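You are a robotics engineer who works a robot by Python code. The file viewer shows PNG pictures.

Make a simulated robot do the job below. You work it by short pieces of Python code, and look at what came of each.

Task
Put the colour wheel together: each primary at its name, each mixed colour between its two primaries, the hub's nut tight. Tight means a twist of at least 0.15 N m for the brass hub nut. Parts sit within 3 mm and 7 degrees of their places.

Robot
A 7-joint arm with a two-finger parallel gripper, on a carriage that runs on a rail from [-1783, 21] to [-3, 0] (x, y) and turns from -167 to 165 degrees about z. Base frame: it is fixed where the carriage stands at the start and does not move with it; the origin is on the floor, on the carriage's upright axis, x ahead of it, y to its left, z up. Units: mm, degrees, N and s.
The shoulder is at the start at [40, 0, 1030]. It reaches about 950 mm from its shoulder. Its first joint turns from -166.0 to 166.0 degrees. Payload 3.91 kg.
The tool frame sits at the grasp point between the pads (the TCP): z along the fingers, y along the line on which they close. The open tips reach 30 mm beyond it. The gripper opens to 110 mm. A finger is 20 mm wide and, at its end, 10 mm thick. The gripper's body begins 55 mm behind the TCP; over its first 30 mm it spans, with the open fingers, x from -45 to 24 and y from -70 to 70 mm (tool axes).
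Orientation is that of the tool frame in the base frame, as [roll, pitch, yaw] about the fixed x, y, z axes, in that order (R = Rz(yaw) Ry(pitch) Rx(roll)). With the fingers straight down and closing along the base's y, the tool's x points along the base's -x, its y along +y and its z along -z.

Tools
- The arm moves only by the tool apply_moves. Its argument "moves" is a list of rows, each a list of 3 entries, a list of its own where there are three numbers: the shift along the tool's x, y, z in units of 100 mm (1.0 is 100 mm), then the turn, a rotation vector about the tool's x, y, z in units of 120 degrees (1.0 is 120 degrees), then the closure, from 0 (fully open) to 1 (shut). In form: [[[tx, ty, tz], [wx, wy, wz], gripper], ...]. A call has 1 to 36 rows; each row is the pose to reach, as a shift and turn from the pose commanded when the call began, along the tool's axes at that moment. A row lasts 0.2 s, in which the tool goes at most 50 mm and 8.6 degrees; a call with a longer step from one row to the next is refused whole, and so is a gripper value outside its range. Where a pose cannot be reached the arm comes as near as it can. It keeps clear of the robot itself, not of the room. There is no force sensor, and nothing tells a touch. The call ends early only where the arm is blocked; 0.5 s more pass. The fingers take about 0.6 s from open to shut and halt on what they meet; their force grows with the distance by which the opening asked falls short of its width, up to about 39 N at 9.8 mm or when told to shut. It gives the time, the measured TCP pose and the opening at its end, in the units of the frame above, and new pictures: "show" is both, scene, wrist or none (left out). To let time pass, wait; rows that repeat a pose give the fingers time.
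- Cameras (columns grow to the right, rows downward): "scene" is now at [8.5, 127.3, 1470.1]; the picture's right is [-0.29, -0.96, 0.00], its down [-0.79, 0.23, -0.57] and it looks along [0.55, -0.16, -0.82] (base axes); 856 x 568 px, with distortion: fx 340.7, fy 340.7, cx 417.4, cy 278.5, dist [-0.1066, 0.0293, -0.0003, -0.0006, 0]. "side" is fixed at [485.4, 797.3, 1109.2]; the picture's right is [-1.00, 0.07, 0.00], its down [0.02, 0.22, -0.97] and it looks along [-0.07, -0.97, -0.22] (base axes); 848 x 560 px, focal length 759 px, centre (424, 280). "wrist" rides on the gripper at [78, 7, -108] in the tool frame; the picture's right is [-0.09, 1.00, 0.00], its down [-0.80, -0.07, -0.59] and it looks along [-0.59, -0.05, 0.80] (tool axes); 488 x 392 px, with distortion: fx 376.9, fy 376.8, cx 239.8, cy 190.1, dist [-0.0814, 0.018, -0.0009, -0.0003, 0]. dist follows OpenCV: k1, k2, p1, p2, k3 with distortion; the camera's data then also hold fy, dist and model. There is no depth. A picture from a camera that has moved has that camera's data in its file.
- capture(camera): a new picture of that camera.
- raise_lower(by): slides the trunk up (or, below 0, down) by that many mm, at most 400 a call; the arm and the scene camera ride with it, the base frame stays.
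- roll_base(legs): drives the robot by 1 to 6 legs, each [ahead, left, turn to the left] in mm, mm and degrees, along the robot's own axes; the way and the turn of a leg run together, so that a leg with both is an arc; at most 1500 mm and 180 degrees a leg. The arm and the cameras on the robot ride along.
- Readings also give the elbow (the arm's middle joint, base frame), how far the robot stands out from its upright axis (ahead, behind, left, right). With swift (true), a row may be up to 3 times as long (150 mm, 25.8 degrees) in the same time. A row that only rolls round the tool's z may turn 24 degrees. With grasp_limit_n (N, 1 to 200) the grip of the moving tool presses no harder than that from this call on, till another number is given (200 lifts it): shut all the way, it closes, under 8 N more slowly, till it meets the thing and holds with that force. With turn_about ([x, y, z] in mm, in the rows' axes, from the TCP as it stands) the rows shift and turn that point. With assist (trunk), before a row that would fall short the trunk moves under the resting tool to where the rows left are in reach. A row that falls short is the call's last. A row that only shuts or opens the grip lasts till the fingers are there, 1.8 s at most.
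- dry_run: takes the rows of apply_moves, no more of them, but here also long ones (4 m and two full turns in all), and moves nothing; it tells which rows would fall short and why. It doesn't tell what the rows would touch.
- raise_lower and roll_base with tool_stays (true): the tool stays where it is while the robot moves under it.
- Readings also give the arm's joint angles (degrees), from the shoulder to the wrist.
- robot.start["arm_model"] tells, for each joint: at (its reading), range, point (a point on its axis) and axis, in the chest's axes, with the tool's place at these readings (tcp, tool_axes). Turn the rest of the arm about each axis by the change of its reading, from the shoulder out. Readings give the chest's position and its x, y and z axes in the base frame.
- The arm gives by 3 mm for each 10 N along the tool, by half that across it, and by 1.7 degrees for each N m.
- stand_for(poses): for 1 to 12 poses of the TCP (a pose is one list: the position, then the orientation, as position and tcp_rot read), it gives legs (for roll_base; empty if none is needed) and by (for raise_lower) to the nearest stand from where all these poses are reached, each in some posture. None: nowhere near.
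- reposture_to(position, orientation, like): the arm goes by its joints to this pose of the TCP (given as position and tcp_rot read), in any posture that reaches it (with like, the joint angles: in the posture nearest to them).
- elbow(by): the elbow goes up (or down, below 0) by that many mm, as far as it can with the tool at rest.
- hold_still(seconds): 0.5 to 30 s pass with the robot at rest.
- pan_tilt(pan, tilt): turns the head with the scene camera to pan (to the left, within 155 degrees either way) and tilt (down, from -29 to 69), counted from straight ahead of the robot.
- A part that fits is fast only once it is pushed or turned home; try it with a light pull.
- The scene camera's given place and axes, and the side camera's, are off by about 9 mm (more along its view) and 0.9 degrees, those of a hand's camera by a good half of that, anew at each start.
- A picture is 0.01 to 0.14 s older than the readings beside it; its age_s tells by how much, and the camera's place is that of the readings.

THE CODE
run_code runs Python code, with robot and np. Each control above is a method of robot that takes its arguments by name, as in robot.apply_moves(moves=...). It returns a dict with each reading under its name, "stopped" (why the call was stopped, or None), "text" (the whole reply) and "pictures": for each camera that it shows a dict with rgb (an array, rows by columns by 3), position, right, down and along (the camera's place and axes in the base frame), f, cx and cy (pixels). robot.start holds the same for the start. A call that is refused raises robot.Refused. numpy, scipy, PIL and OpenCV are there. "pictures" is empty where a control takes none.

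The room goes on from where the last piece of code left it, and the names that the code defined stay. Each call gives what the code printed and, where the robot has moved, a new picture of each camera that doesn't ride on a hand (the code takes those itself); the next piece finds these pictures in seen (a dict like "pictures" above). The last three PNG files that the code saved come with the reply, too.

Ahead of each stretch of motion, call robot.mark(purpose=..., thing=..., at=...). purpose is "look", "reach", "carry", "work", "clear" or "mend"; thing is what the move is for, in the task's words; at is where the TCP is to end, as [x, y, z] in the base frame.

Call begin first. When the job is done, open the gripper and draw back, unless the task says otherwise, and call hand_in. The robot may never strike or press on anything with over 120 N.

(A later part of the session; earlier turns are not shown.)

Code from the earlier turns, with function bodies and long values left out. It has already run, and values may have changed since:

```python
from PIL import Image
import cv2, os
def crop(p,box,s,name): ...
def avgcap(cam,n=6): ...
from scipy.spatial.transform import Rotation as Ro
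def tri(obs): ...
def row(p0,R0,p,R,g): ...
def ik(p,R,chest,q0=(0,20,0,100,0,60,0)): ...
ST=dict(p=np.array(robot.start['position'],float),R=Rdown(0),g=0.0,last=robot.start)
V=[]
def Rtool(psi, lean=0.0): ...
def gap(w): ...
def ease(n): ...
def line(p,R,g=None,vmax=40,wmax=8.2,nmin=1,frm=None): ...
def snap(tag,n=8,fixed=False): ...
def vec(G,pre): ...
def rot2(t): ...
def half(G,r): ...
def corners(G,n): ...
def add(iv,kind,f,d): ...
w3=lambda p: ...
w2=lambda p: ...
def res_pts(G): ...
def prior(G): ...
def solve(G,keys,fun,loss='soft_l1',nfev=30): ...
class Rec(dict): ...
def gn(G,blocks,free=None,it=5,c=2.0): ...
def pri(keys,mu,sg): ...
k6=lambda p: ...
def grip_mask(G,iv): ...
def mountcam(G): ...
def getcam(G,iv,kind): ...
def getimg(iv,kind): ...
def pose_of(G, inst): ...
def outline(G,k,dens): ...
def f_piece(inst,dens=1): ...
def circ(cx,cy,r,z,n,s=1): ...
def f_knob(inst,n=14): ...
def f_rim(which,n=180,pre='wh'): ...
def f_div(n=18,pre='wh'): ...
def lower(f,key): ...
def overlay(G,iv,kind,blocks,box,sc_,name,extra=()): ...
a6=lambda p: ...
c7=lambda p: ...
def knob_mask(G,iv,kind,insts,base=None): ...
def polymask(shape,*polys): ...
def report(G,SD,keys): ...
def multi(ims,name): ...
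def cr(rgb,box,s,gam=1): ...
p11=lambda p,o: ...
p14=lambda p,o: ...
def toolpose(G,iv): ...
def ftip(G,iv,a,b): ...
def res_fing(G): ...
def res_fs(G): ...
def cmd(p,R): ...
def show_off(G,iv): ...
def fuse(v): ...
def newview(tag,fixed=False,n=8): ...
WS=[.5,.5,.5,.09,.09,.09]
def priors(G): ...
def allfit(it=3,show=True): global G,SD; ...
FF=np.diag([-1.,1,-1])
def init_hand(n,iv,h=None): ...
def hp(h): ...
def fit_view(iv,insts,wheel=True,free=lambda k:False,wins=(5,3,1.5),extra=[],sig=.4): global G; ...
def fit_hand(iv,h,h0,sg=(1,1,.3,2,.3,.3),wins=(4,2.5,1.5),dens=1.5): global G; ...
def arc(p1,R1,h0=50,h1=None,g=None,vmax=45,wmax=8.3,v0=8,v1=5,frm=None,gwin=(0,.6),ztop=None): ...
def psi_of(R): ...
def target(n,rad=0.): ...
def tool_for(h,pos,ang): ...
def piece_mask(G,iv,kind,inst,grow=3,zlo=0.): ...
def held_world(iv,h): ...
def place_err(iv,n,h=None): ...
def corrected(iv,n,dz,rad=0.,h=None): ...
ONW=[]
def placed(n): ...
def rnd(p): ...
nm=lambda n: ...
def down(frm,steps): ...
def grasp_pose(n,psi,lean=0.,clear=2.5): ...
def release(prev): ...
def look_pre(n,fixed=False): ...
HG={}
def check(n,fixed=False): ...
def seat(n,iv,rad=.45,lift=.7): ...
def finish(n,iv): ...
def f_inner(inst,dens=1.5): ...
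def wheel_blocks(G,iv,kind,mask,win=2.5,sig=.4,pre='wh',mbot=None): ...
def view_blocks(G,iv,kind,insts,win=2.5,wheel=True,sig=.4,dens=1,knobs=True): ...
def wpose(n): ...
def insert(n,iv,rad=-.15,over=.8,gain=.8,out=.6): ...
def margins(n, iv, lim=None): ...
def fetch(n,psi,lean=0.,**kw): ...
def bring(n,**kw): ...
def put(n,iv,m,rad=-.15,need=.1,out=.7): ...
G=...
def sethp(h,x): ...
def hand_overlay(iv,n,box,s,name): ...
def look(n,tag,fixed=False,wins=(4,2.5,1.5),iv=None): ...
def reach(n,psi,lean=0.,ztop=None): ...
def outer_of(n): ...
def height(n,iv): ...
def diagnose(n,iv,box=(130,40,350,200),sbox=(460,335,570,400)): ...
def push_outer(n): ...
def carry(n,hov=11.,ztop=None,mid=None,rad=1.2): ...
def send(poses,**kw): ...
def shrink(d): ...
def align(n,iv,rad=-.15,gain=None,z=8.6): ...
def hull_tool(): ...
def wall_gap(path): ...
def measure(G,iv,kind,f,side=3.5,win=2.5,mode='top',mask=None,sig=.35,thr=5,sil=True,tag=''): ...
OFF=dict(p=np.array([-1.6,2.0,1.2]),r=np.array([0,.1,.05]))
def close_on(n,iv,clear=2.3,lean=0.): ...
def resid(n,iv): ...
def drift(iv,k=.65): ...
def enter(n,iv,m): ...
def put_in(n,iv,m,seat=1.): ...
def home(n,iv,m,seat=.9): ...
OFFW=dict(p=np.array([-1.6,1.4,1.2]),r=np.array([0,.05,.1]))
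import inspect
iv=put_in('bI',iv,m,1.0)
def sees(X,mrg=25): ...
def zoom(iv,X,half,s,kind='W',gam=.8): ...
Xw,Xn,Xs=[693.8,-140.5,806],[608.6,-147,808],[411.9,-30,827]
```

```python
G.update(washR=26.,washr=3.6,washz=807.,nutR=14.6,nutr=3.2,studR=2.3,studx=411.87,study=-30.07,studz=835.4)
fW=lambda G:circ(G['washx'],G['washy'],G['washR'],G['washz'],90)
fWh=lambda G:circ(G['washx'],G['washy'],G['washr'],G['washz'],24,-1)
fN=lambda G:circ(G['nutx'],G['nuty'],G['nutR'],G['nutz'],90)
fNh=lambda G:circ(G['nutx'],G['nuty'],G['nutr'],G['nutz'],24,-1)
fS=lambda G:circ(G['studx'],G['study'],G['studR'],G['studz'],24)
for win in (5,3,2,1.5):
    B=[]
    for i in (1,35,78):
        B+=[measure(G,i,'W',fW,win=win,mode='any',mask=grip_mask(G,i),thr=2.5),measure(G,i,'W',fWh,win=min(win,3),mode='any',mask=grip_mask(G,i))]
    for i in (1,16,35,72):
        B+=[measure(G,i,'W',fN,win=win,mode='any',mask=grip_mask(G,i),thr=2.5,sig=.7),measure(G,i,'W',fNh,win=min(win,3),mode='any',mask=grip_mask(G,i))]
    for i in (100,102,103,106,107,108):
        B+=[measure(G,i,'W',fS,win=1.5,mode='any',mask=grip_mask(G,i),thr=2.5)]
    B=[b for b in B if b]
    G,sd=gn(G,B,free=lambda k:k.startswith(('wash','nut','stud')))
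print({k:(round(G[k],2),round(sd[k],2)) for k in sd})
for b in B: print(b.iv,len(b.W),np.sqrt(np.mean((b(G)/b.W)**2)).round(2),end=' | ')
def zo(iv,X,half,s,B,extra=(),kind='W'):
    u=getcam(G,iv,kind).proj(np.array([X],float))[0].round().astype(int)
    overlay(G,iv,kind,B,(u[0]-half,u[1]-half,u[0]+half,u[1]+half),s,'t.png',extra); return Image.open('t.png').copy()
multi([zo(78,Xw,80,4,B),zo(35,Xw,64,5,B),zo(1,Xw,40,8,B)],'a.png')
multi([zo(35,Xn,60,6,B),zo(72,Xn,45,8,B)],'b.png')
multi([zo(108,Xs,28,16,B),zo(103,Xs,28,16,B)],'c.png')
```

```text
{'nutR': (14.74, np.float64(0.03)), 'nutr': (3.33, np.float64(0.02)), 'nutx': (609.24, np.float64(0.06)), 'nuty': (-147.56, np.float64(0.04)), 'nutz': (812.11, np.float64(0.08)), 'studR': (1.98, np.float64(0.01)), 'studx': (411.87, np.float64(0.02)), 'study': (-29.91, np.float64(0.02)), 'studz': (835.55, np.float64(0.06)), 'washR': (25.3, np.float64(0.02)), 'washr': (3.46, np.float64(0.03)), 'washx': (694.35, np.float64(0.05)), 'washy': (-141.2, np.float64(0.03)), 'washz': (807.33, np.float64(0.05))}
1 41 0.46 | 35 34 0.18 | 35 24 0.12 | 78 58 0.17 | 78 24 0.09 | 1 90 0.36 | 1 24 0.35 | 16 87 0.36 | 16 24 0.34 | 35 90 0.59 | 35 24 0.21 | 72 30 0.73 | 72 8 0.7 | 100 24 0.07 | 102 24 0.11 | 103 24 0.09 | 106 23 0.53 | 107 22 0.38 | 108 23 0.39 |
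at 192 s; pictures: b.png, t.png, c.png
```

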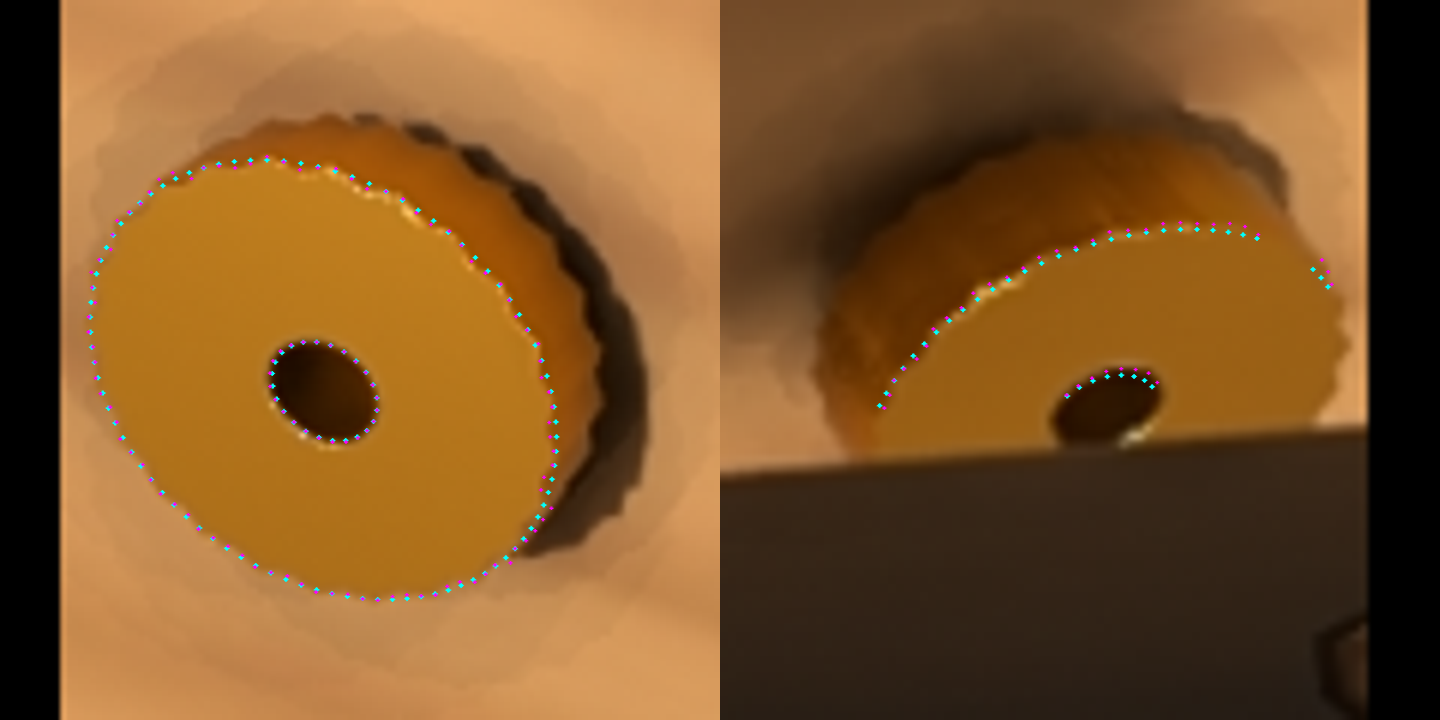

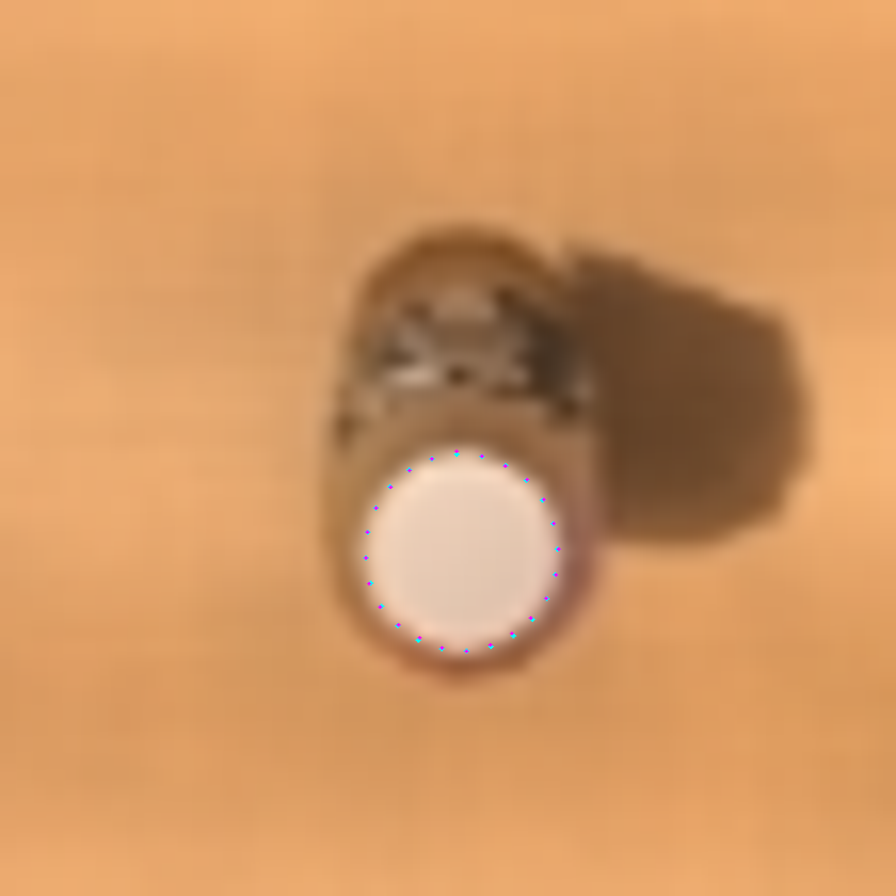

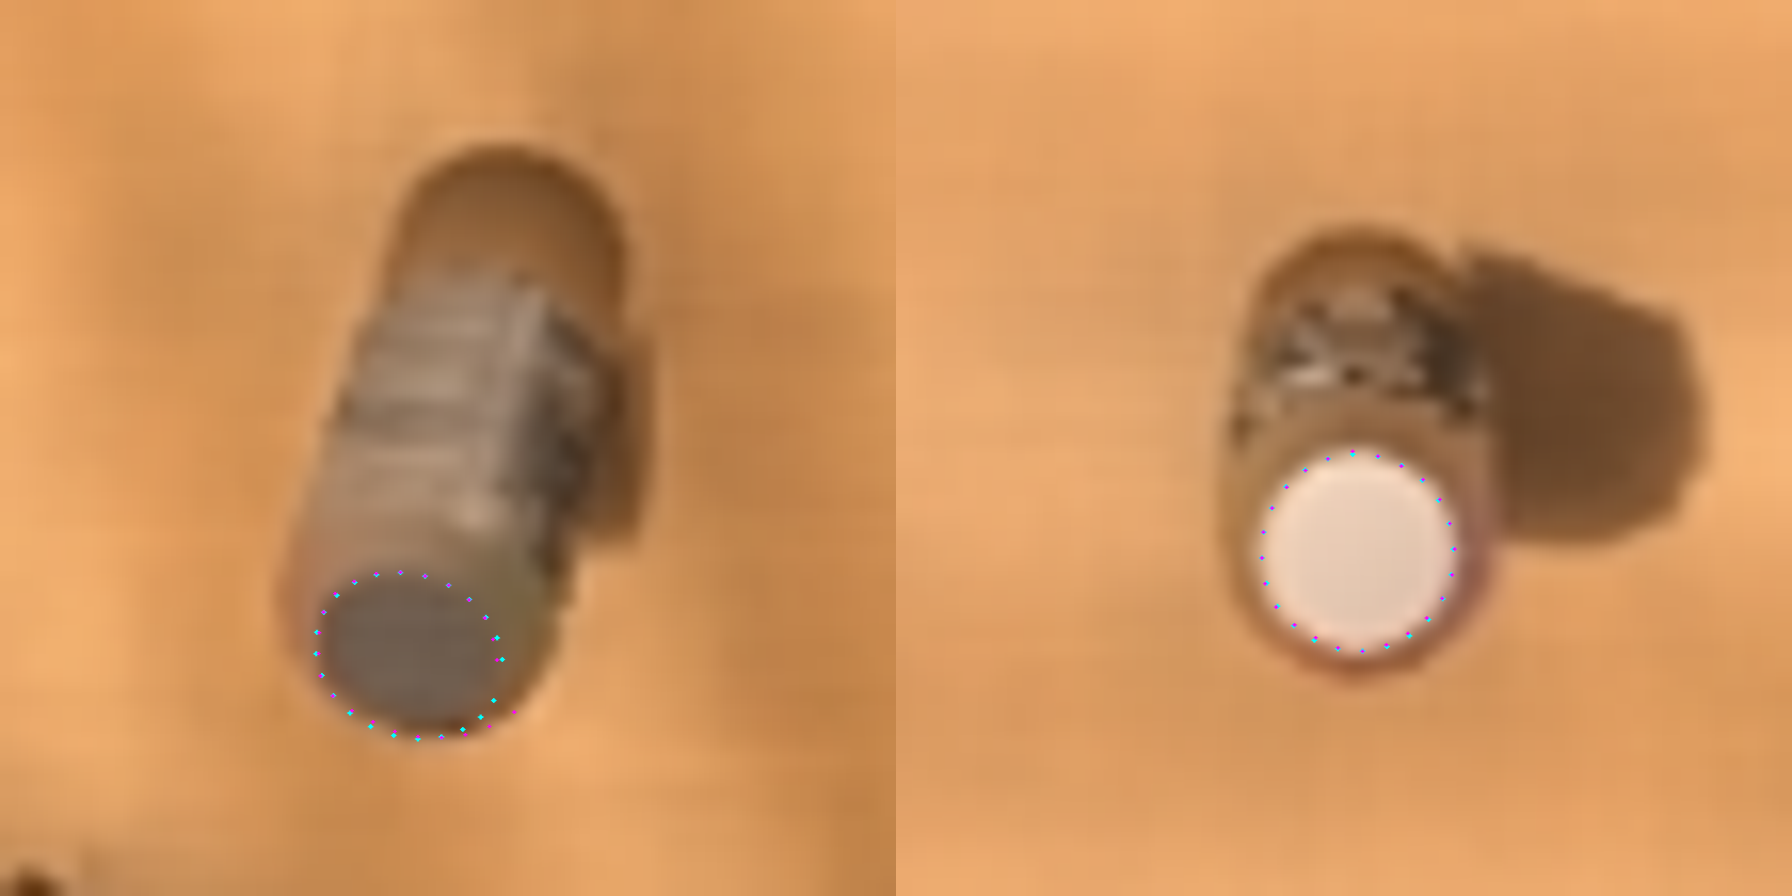

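```python
iv=newview('all in',True); 
fit_view(iv,ONW,wins=(4,2.5,1.5)); show_off(G,iv)
exW=[circ(G['washx'],G['washy'],G['washR'],z,40)[0] for z in (G['washz'],G['washz']-4)]
exN=[circ(G['nutx'],G['nuty'],15,z,30)[0] for z in (G['nutz'],G['zt'])]
def zs(iv,X,hw,hh,s,extra=(),kind='S'):
    u=getcam(G,iv,kind).proj(np.array([X],float))[0].round().astype(int)
    overlay(G,iv,kind,[],(u[0]-hw,u[1]-hh,u[0]+hw,u[1]+hh),s,'/tmp/t.png',extra); return Image.open('/tmp/t.png').copy()
multi([zs(iv,Xw,28,20,16),zs(iv,Xn,22,20,16)],'a.png')
multi([zs(iv,Xw,28,20,16,exW),zs(iv,Xn,22,20,16,exN)],'b.png')
multi([zs(35,Xn,60,60,7,exN,'W'),zs(72,Xn,45,45,9,exN,'W')],'c.png')
```

```text
view 109 tool [389.88   1.6  858.79] | vs reading [ 0.18  1.   -0.21] [ 0.02 -0.03 -0.05] | vs cmd [-1.73  1.21  1.57] [-0.2  -0.08 -0.12]
at 192 s; pictures: b.png, t.png, c.png
```

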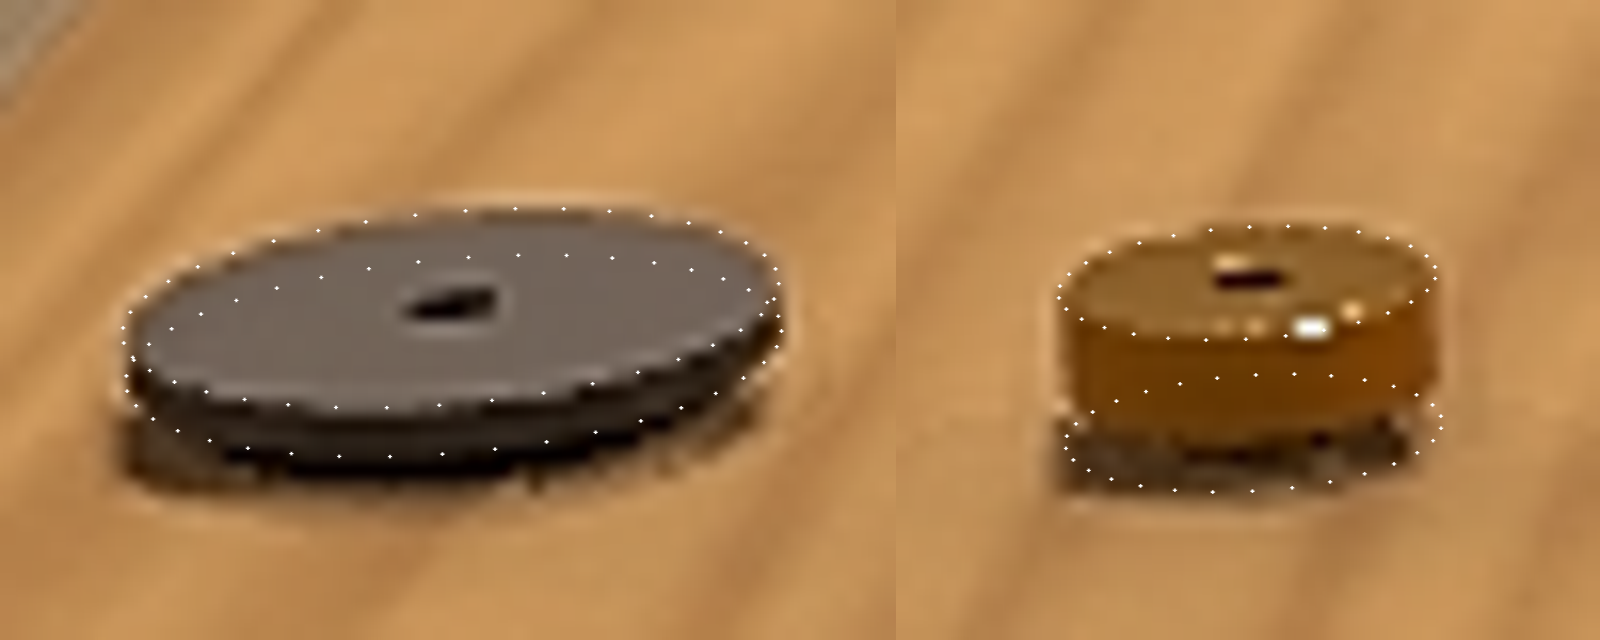

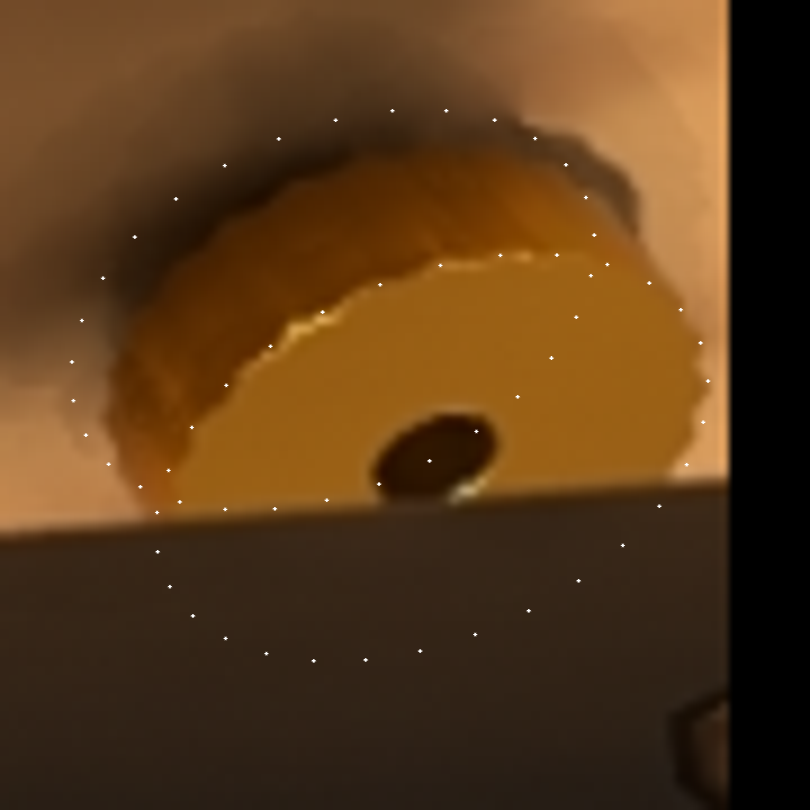

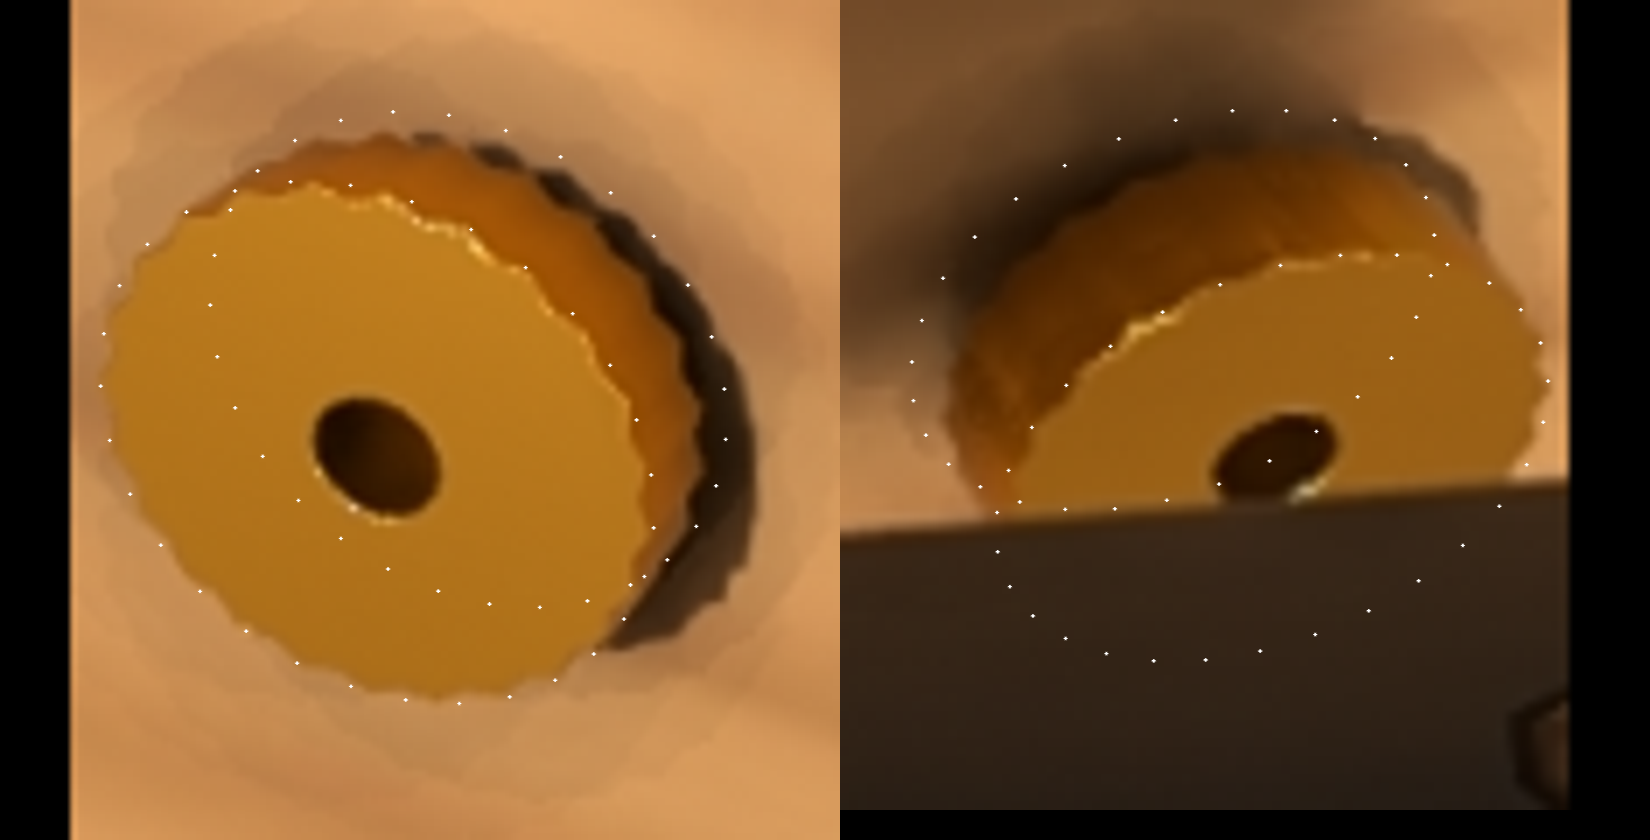

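```python
print(OFF,OFFW)
for i in (35,72,78,104,108,103,87):
    R_,t_=toolpose(G,i); print(i,V[i]['tag'],t_.round(1),(t_-V[i]['pc']).round(2),Ro.from_matrix(R_@V[i]['Rc'].T).as_rotvec(degrees=True).round(2),round(psi_of(R_)))
def finger_pts(o):
    X=[]
    for s in (-1,1):
        for z,th in ((30,10),(24,10),(18,10),(12,10),(8,17),(0,17)):
            for x in np.linspace(-10,10,9):
                for y in np.linspace(0,th,5): X.append([x,s*(o/2+y),z])
    return np.array(X)
def knob_gap(path,off=(-1.5,1.6,1.2),frm=None):
    K=np.array([[G[q+'x'],G[q+'y']] for q in ONW]); P=[frm or (ST['p'],ST['R'],ST['g'])]+list(path); out=[]
    for (p0,R0,g0),(p1,R1,g1) in zip(P[:-1],P[1:]):
        rv=Ro.from_matrix(R0.T@R1).as_rotvec(); m=1e9
        for a in np.linspace(0,1,6):
            X=finger_pts(110*(1-(g0+(g1-g0)*a)))@(R0@Ro.from_rotvec(rv*a).as_matrix()).T+p0+(p1-p0)*a+off
            dr=np.maximum(np.linalg.norm(X[:,None,:2]-K[None],axis=2).min(1)-6,0); dz=np.maximum(X[:,2]-838.4,0)
            m=min(m,np.hypot(dr,dz).min())
        out.append(round(m,1))
    return out
Rp=Rtool(0,4); tip=np.array([G['washx'],G['washy'],G['washz']-4.3]); pt=tip-30*Rp[:,2]
offp=np.array([-2.3,1.8,1.2]); p=pt-offp; R=cmd(pt,Rp)[1]
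path=arc(p+(0,0,12),R,ztop=905,g=gap(64),v1=8,gwin=(.25,.7)); path+=down(path[-1],[7,5])
print(pt,wall_gap(path),knob_gap(path),len(path))
print(robot.dry_run(moves=[row(ST['p'],ST['R'],*x) for x in path])['text'])
for x in path: print(x[0].round(1),round(psi_of(x[1]),1),round(110*(1-x[2])))
```

```text
{'p': array([-1.6,  2. ,  1.2]), 'r': array([0.  , 0.1 , 0.05])} {'p': array([-1.6,  1.4,  1.2]), 'r': array([0.  , 0.05, 0.1 ])}
35 gM pre [599.1 -70.3 839.7] [-2.8   1.29  1.2 ] [-0.16  0.01 -0.27] 28
72 oI pre [ 515.3 -215.5  838. ] [-0.91  2.54 -0.38] [ 0.08 -0.03  0.08] -25
78 pI pre [ 693.8 -229.7  840.2] [-0.81  2.47  0.5 ] [-0.2  0.2  0.2] 0
104 bI pre [681.9 195.1 841.2] [-2.59  1.9   1.52] [ 0.    0.19 -0.28] 22
108 bI down [390.    1.6 858.9] [-1.57  1.22  1.65] [-0.23 -0.08  0.37] 83
103 rI down [454.7 -29.7 857.6] [-2.36  1.94  0.83] [ 0.13 -0.01  0.07] 2
87 yI down [392.4 -65.4 857.5] [-0.42  1.65  3.77] [-0.04  0.17  0.26] 35
[ 692.26 -141.2   832.96] max x 737, above z 1060: 725 [np.float64(5.5), np.float64(6.7), np.float64(21.6), np.float64(28.0), np.float64(31.2), np.float64(33.0), np.float64(34.4), np.float64(39.1), np.float64(60.0), np.float64(88.9), np.float64(120.9), np.float64(152.7), np.float64(171.5), np.float64(174.3), np.float64(174.2), np.float64(174.2)] 16
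every row is in reach
[392.4  -0.  871.2] 82.1 24
[408.5  -7.6 889. ] 77.8 24
[438.1 -21.6 896.4] 69.7 28
[467.8 -35.7 899.5] 61.6 34
[497.5 -49.7 901. ] 53.5 39
[527.2 -63.8 901.6] 45.5 44
[557.  -77.9 901.4] 37.4 48
[586.7 -92.  900.4] 29.3 53
[ 616.4 -106.   898.3] 21.2 58
[ 646.2 -120.1  894.4] 13.1 64
[ 673.3 -133.   886.7] 5.7 64
[ 690.6 -141.1  872.1] 1.0 64
[ 694.4 -142.9  854.9] -0.0 64
[ 694.6 -143.   843.8] -0.0 64
[ 694.6 -143.   836.8] -0.0 64
[ 694.6 -143.   831.8] -0.0 64
at 192 s; pictures: scene, side
```

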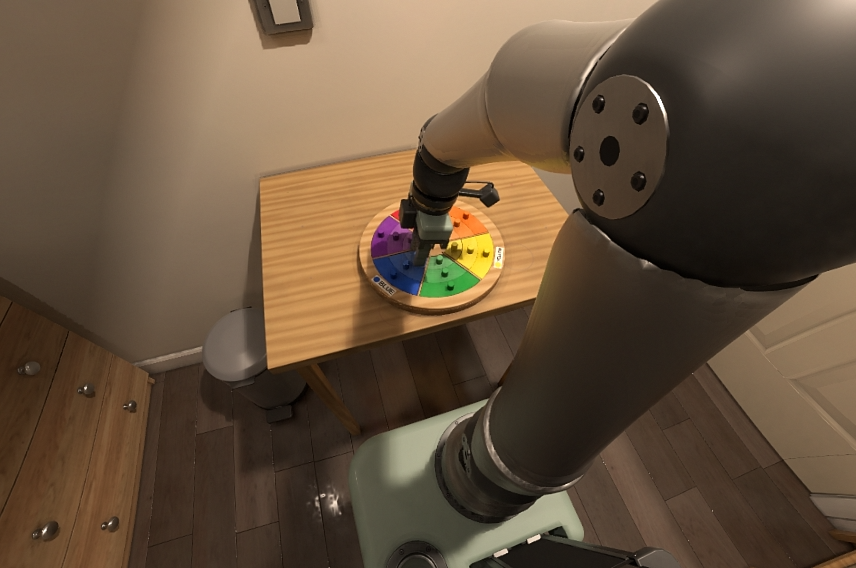

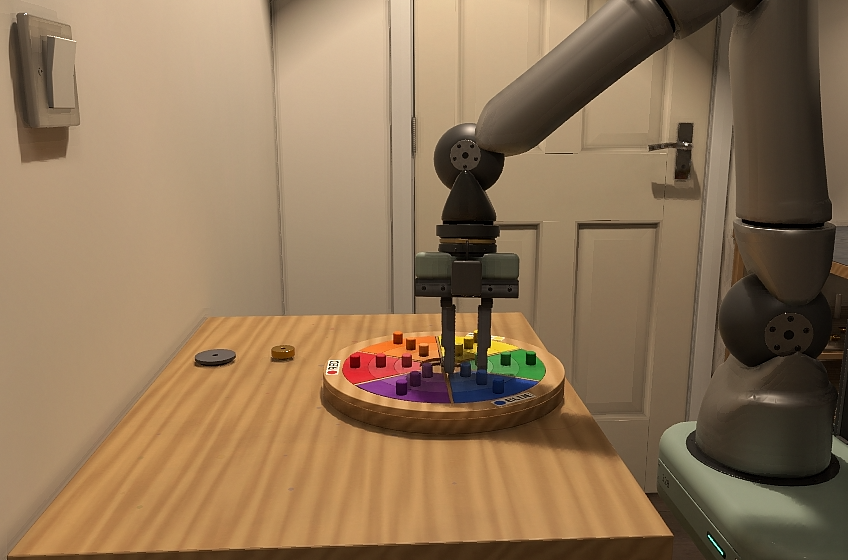

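```python
offp=np.array([-1.5,2.2,.8]); p=pt-offp
path=arc(p+(0,0,12),R,ztop=905,g=gap(64),v1=8,gwin=(.25,.7)); path+=down(path[-1],[7,5])
robot.mark(purpose='reach',thing='grey hub plate',at=rnd(pt)); send(path)
iv=newview('hub pre',True)
def fit_on(iv,fs,wins=(7,4,2.5,1.5),thr=2.5):
    global G
    for win in wins:
        B=[measure(G,iv,'W',f,win=win,mode='any',mask=grip_mask(G,iv),thr=thr) for f in fs]; B=[b for b in B if b]
        G,sd_=gn(G,B+[pri(k6('w%d_'%iv),0,WS)],free=lambda k:k.startswith('w%d_'%iv),it=4)
    print([(len(b.W),np.sqrt(np.mean((b(G)/b.W)**2)).round(2)) for b in B]); show_off(G,iv); return B
B=fit_on(iv,[fW,fWh])
R_,t_=toolpose(G,iv); print('plate top centre in tool',R_.T@(np.array([G['washx'],G['washy'],G['washz']])-t_))
tips=np.array([[x,s*V[iv]['o']/2,30] for x in np.linspace(-10,10,9) for s in (-1,1)])@R_.T+t_
overlay(G,iv,'W',B,(90,20,400,240),5,'a.png',[tips])
```

```text
t 195.8 at [ 692.2 -142.4  832.1] err [-1.56  1.   -0.06] [-0.1   0.1   0.34] open 63.7 q [8.4, 46.4, -7.9, 62.5, 7.1, 67.7, -16.3] chest [0.1, 0.1, 879.3] 
[(90, np.float64(0.21)), (24, np.float64(0.07))]
view 110 tool [ 692.07 -142.2   831.8 ] | vs reading [-0.13  0.2  -0.3 ] [ 0.02  0.11 -0.  ] | vs cmd [-1.69  1.2  -0.35] [-0.08  0.21  0.34]
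plate top centre in tool [-0.62  1.03 24.57]
at 196 s; pictures: scene, side, a.png
```

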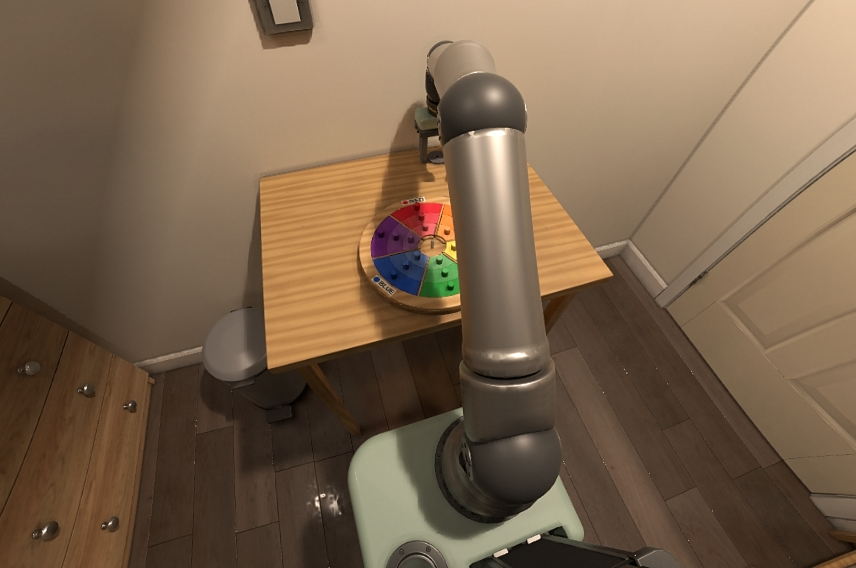

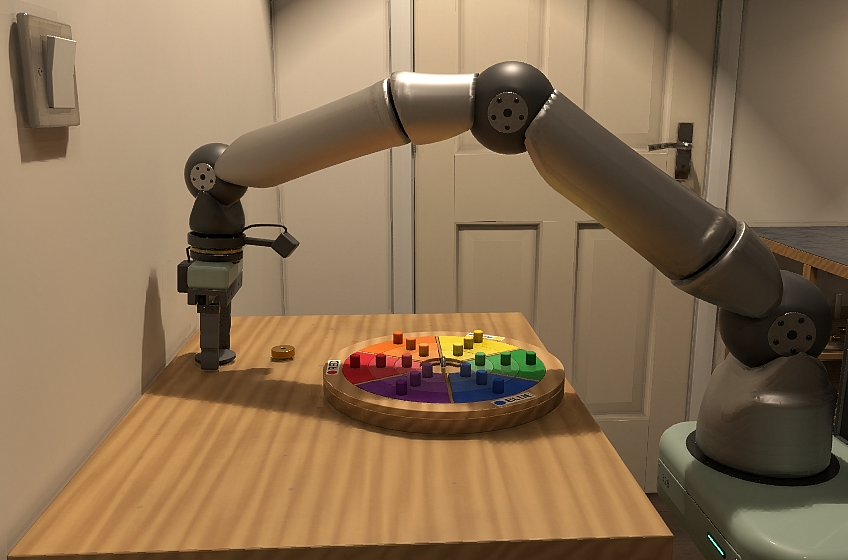

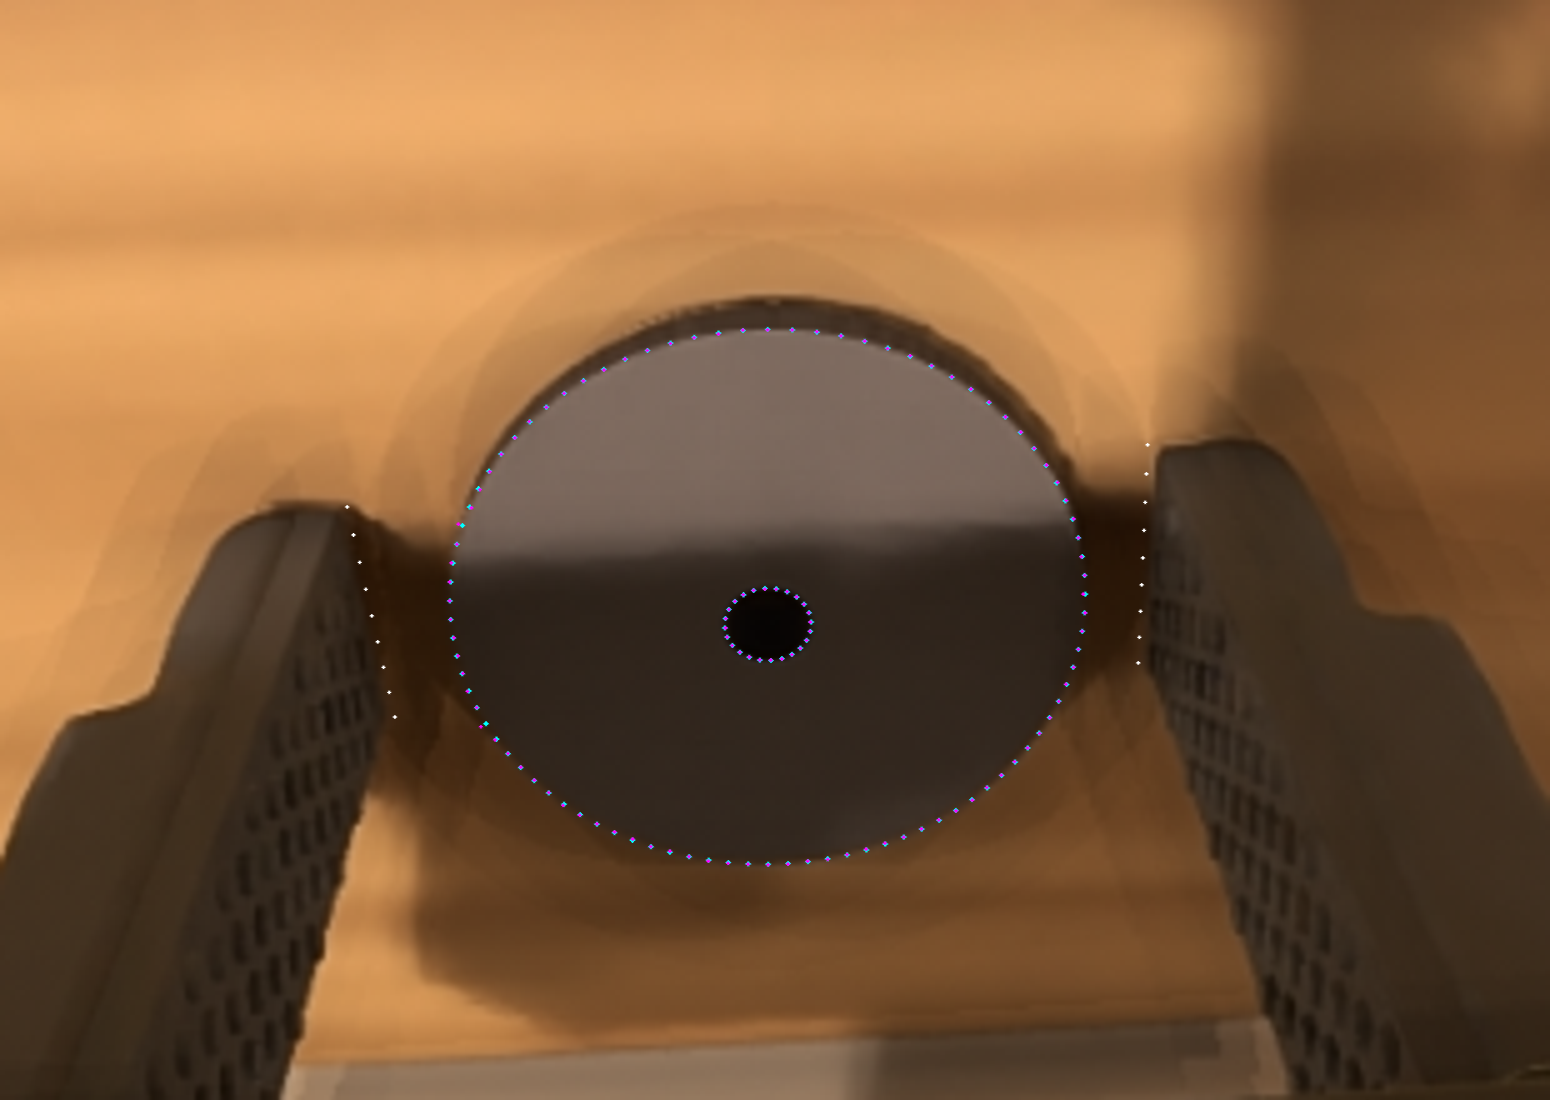

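```python
p=ST['p']+(0,.6,.9)
send([(p,ST['R'],gap(57)),(p,ST['R'],1.)])
iv=newview('hub grip')
def disc_pose(G,d):
    R=Ro.from_rotvec([G[d+'a'],G[d+'b'],0],degrees=True).as_matrix()
    return FF@R,FF@np.array([G[d+'x'],G[d+'y'],G[d+'z']])
def f_disc(d,rk,n,s=1,dz=0.):
    def f(G):
        R,t=disc_pose(G,d); P,N=circ(0,0,G[rk],dz,n,s); return P@R.T+t,N@R.T
    return f
def init_disc(d,iv,X):
    Rt,tt=toolpose(G,iv); tl=FF@Rt.T@(np.array(X)-tt); nz=FF@Rt.T@np.array([0,0,1.])
    ax=np.cross([0,0,1.],nz); ab=np.degrees(ax)
    G.update({d+'x':tl[0],d+'y':tl[1],d+'z':tl[2],d+'a':ab[0],d+'b':ab[1]})
dp=lambda d:np.array([G[d+a] for a in 'xyzab'])
def fit_disc(iv,d,fs,h0,sg,wins=(4,2.5,1.5),sigs=None,thr=2.5):
    global G
    ks=[d+a for a in 'xyzab']
    for win in wins:
        B=[measure(G,iv,'H',f,win=win,mode='any',mask=grip_mask(G,iv),thr=thr,sig=(sigs or [.35]*9)[j]) for j,f in enumerate(fs)]; B=[b for b in B if b]
        G,sd_=gn(G,B+[pri(ks,h0,sg)],free=lambda k:k in ks,it=4)
    print(d,dp(d),'sd',np.array([sd_[k] for k in ks]),[(len(b.W),float(np.sqrt(np.mean((b(G)/b.W)**2)).round(2))) for b in B]); return B
init_disc('dh',iv,[G['washx'],G['washy'],G['washz']]); h0=dp('dh'); h0[1]=0; print(h0); G['dhy']=0.
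fD=[f_disc('dh','washR',90),f_disc('dh','washr',24,-1)]
B=fit_disc(iv,'dh',fD,h0,[1,.5,1,.4,.4]); HG['hub']=dp('dh')
overlay(G,iv,'W',B,(90,20,400,240),5,'a.png')
```

```text
t 196.8 at [ 692.2 -141.7  833.7] err [-1.56  1.1   0.64] [-0.1   0.1   0.34] open 49.1 q [8.4, 46.3, -7.9, 62.4, 7.0, 67.8, -16.3] chest [0.1, 0.1, 879.3] 
[  0.06   0.   -26.28   0.09   3.92]
dh [  0.58   0.06 -24.61  -0.09   3.9 ] sd [0.13 0.03 0.25 0.17 0.22] [(59, 0.14), (24, 0.09)]
at 197 s; pictures: scene, side, a.png
```

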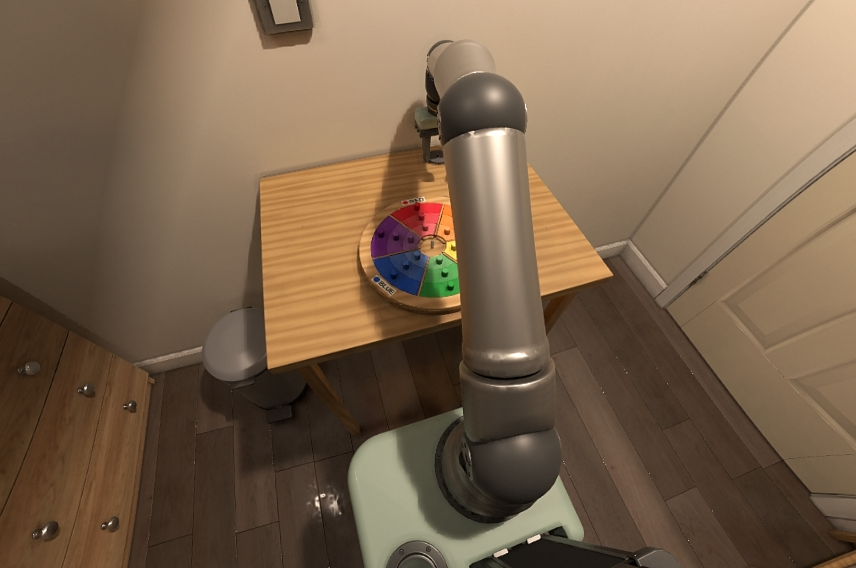

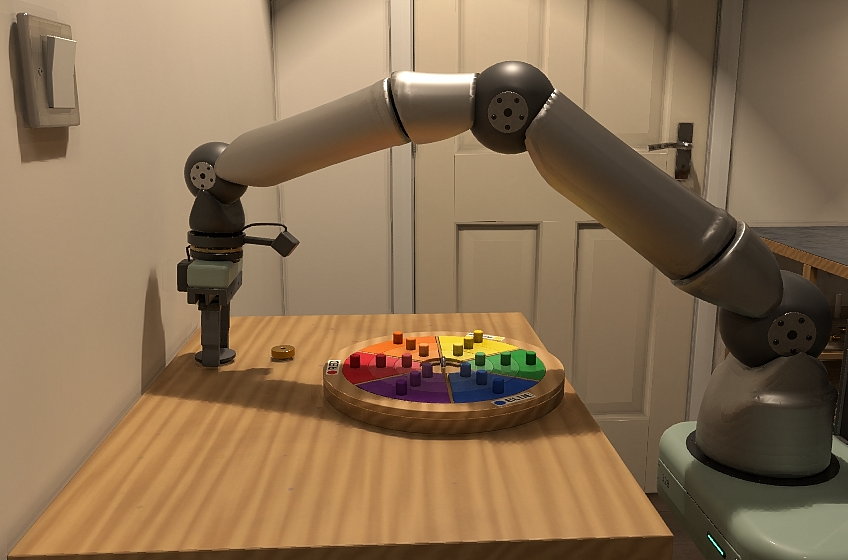

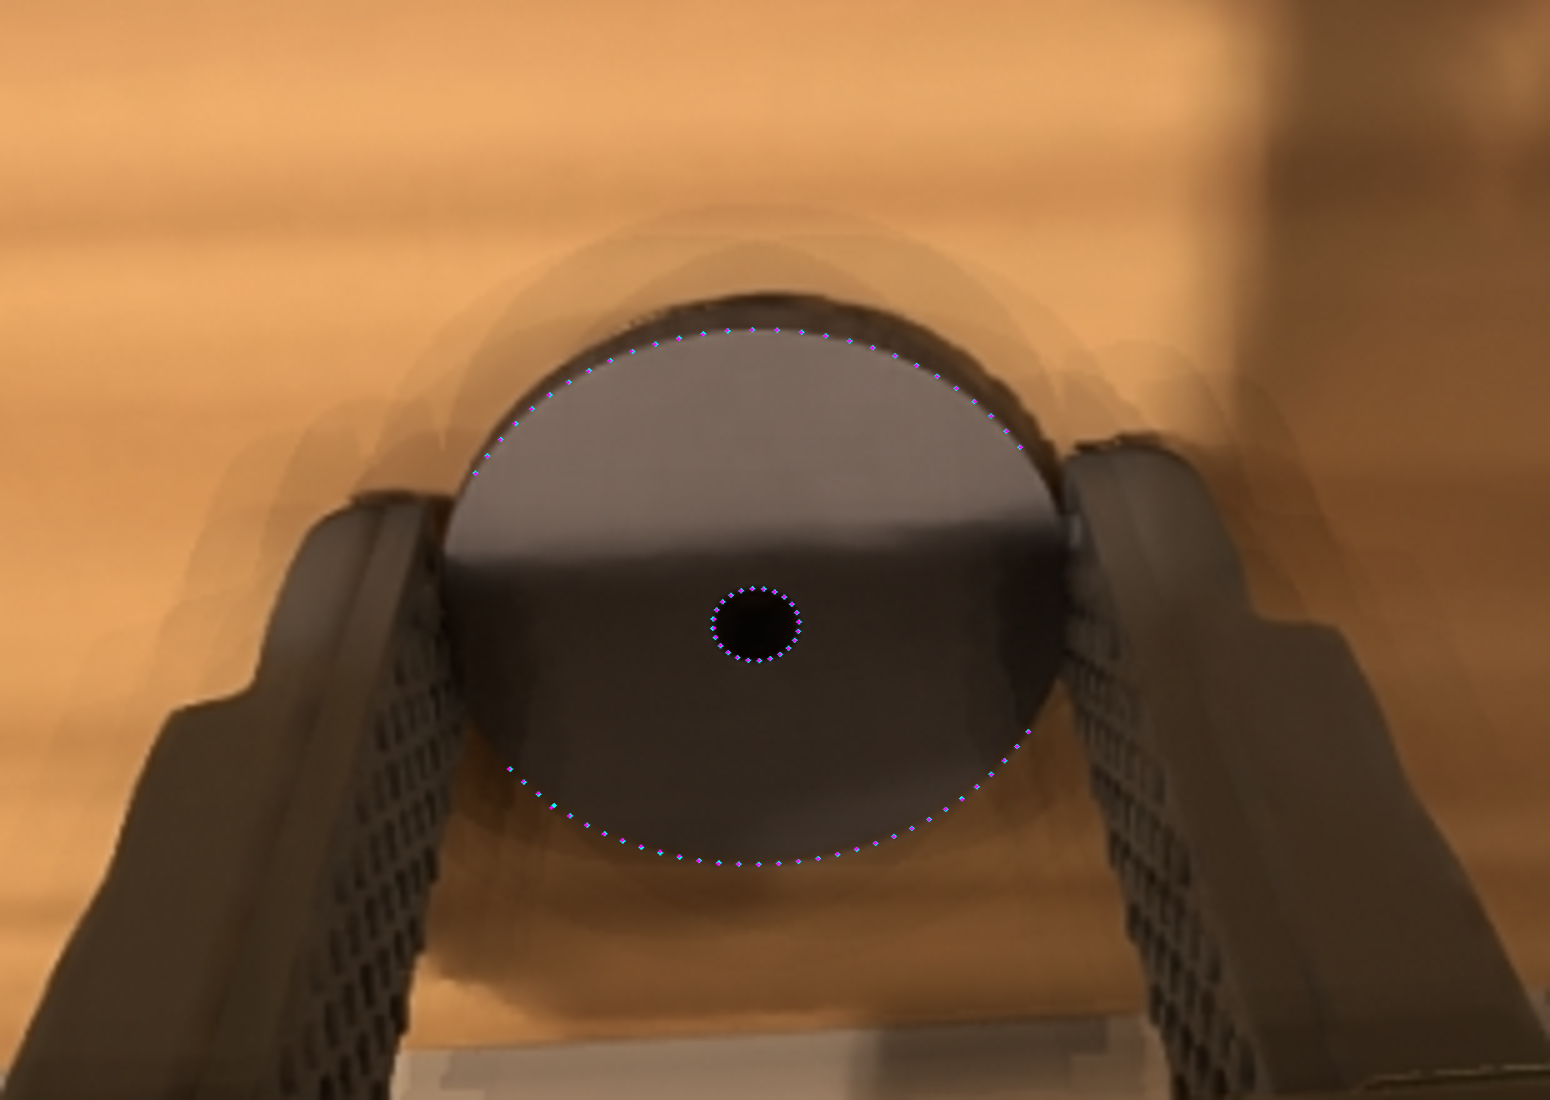

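```python
def disc_mask(G,iv,d,rk,th):
    R,t=disc_pose(G,d); X=np.vstack([circ(0,0,G[rk]+.5,z,40)[0] for z in (0,-th)])@R.T+t
    m=np.zeros((392,488),np.uint8); cv2.fillConvexPoly(m,cv2.convexHull(np.round(mountcam(G).proj(X)).astype(np.int32)),1)
    return cv2.dilate(m,np.ones((7,7),np.uint8))>0
_gm=grip_mask
def fit_masked(iv,extra_mask,**kw):
    global grip_mask
    m=_gm(G,iv)|extra_mask; grip_mask=lambda G_,i:m
    try: return fit_view(iv,ONW,**kw)
    finally: grip_mask=_gm
def tool_for_disc(d,top,psi):
    Rl,tl=disc_pose(G,d); Rw=Ro.from_euler('z',psi,degrees=True).as_matrix(); R=Rw@Rl.T
    return np.array(top,float)-R@tl,R
def disc_world(iv,d):
    Rt,tt=toolpose(G,iv); Rl,tl=disc_pose(G,d); return Rt@Rl,Rt@tl+tt
STUD=np.array([411.87,-29.98])
def disc_look(d,tag,rk,th,fs,wins=(6,4,2.5,1.5),sg=(.3,.3,.15,.3,.3),sigs=None,fixed=False,refit=True):
    iv=newview(tag,fixed); b,sd_=fit_masked(iv,disc_mask(G,iv,d,rk,th),wins=wins); show_off(G,iv)
    B=fit_disc(iv,d,fs,dp(d),sg,wins=(3,1.5),sigs=sigs) if refit else []
    R,t=disc_world(iv,d); bot=t-R[:,2]*th
    print('top',t.round(2),'bottom-stud',(bot[:2]-STUD).round(2),'bottom z',bot[2].round(2),'tilt',np.degrees(R[:2,2]).round(2),'psi',round(psi_of(toolpose(G,iv)[0]),1))
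    overlay(G,iv,'W',b+B,(0,0,488,260),3,'a.png'); return iv
pt,Rt=tool_for_disc('dh',[*STUD,846.5],-.7); print(pt,psi_of(Rt))
p,R=pt-OFFW['p'],Ro.from_rotvec(-OFFW['r'],degrees=True).as_matrix()@Rt
path=arc(p+(0,0,8),R,ztop=905,v1=6); path+=down(path[-1],[5,3])
print(wall_gap(path),[float(x) for x in knob_gap(path[2:],frm=path[1])]); 
for x in path: print(x[0].round(1))
t=robot.dry_run(moves=[row(ST['p'],ST['R'],*x) for x in path])['text']; print(t)
assert 'every row' in t
robot.mark(purpose='carry',thing='grey hub plate',at=rnd(pt-(0,0,15))); send(path)
iv=disc_look('dh','hub hover','washR',7.9,fD,fixed=True)
```

```text
[409.61 -30.06 871.02] -0.6968057783694274
max x 736, above z 1060: 718 [155.9, 117.1, 79.6, 49.7, 39.3, 34.3, 32.0, 30.7, 29.4, 24.7, 23.0, 22.4]
[ 693.6 -142.7  846.6]
[ 687.7 -140.4  870.9]
[ 658.7 -129.   889.9]
[ 619.4 -113.5  897.5]
[579.5 -97.8 900.8]
[539.5 -82.  902.2]
[501.6 -67.1 902.2]
[469.6 -54.4 901.1]
[443.5 -44.2 898.9]
[423.7 -36.4 895. ]
[412.3 -31.9 886.6]
[411.2 -31.5 877.8]
[411.2 -31.5 872.8]
[411.2 -31.5 869.8]
every row is in reach
t 200.1 at [410.4 -28.6 869.8] err [-0.81  2.86 -0.02] [-0.1  -0.05 -0.1 ] open 49.1 q [-1.9, 1.2, -6.5, 125.5, 0.5, 49.3, -4.0] chest [0.2, 0.1, 879.3] 
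view 112 tool [410.14 -28.67 869.23] | vs reading [-0.26 -0.07 -0.57] [0.1  0.05 0.11] | vs cmd [-1.07  2.78 -0.58] [ 0.   -0.    0.01]
dh [  0.58   0.09 -24.68  -0.02   4.07] sd [0.07 0.03 0.13 0.16 0.13] [(56, 0.24), (23, 0.24)]
top [412.43 -28.57 844.65] bottom-stud [0.54 1.42] bottom z 836.75 tilt [ 0.12 -0.08] psi -0.8
at 200 s; pictures: scene, side, a.png
```

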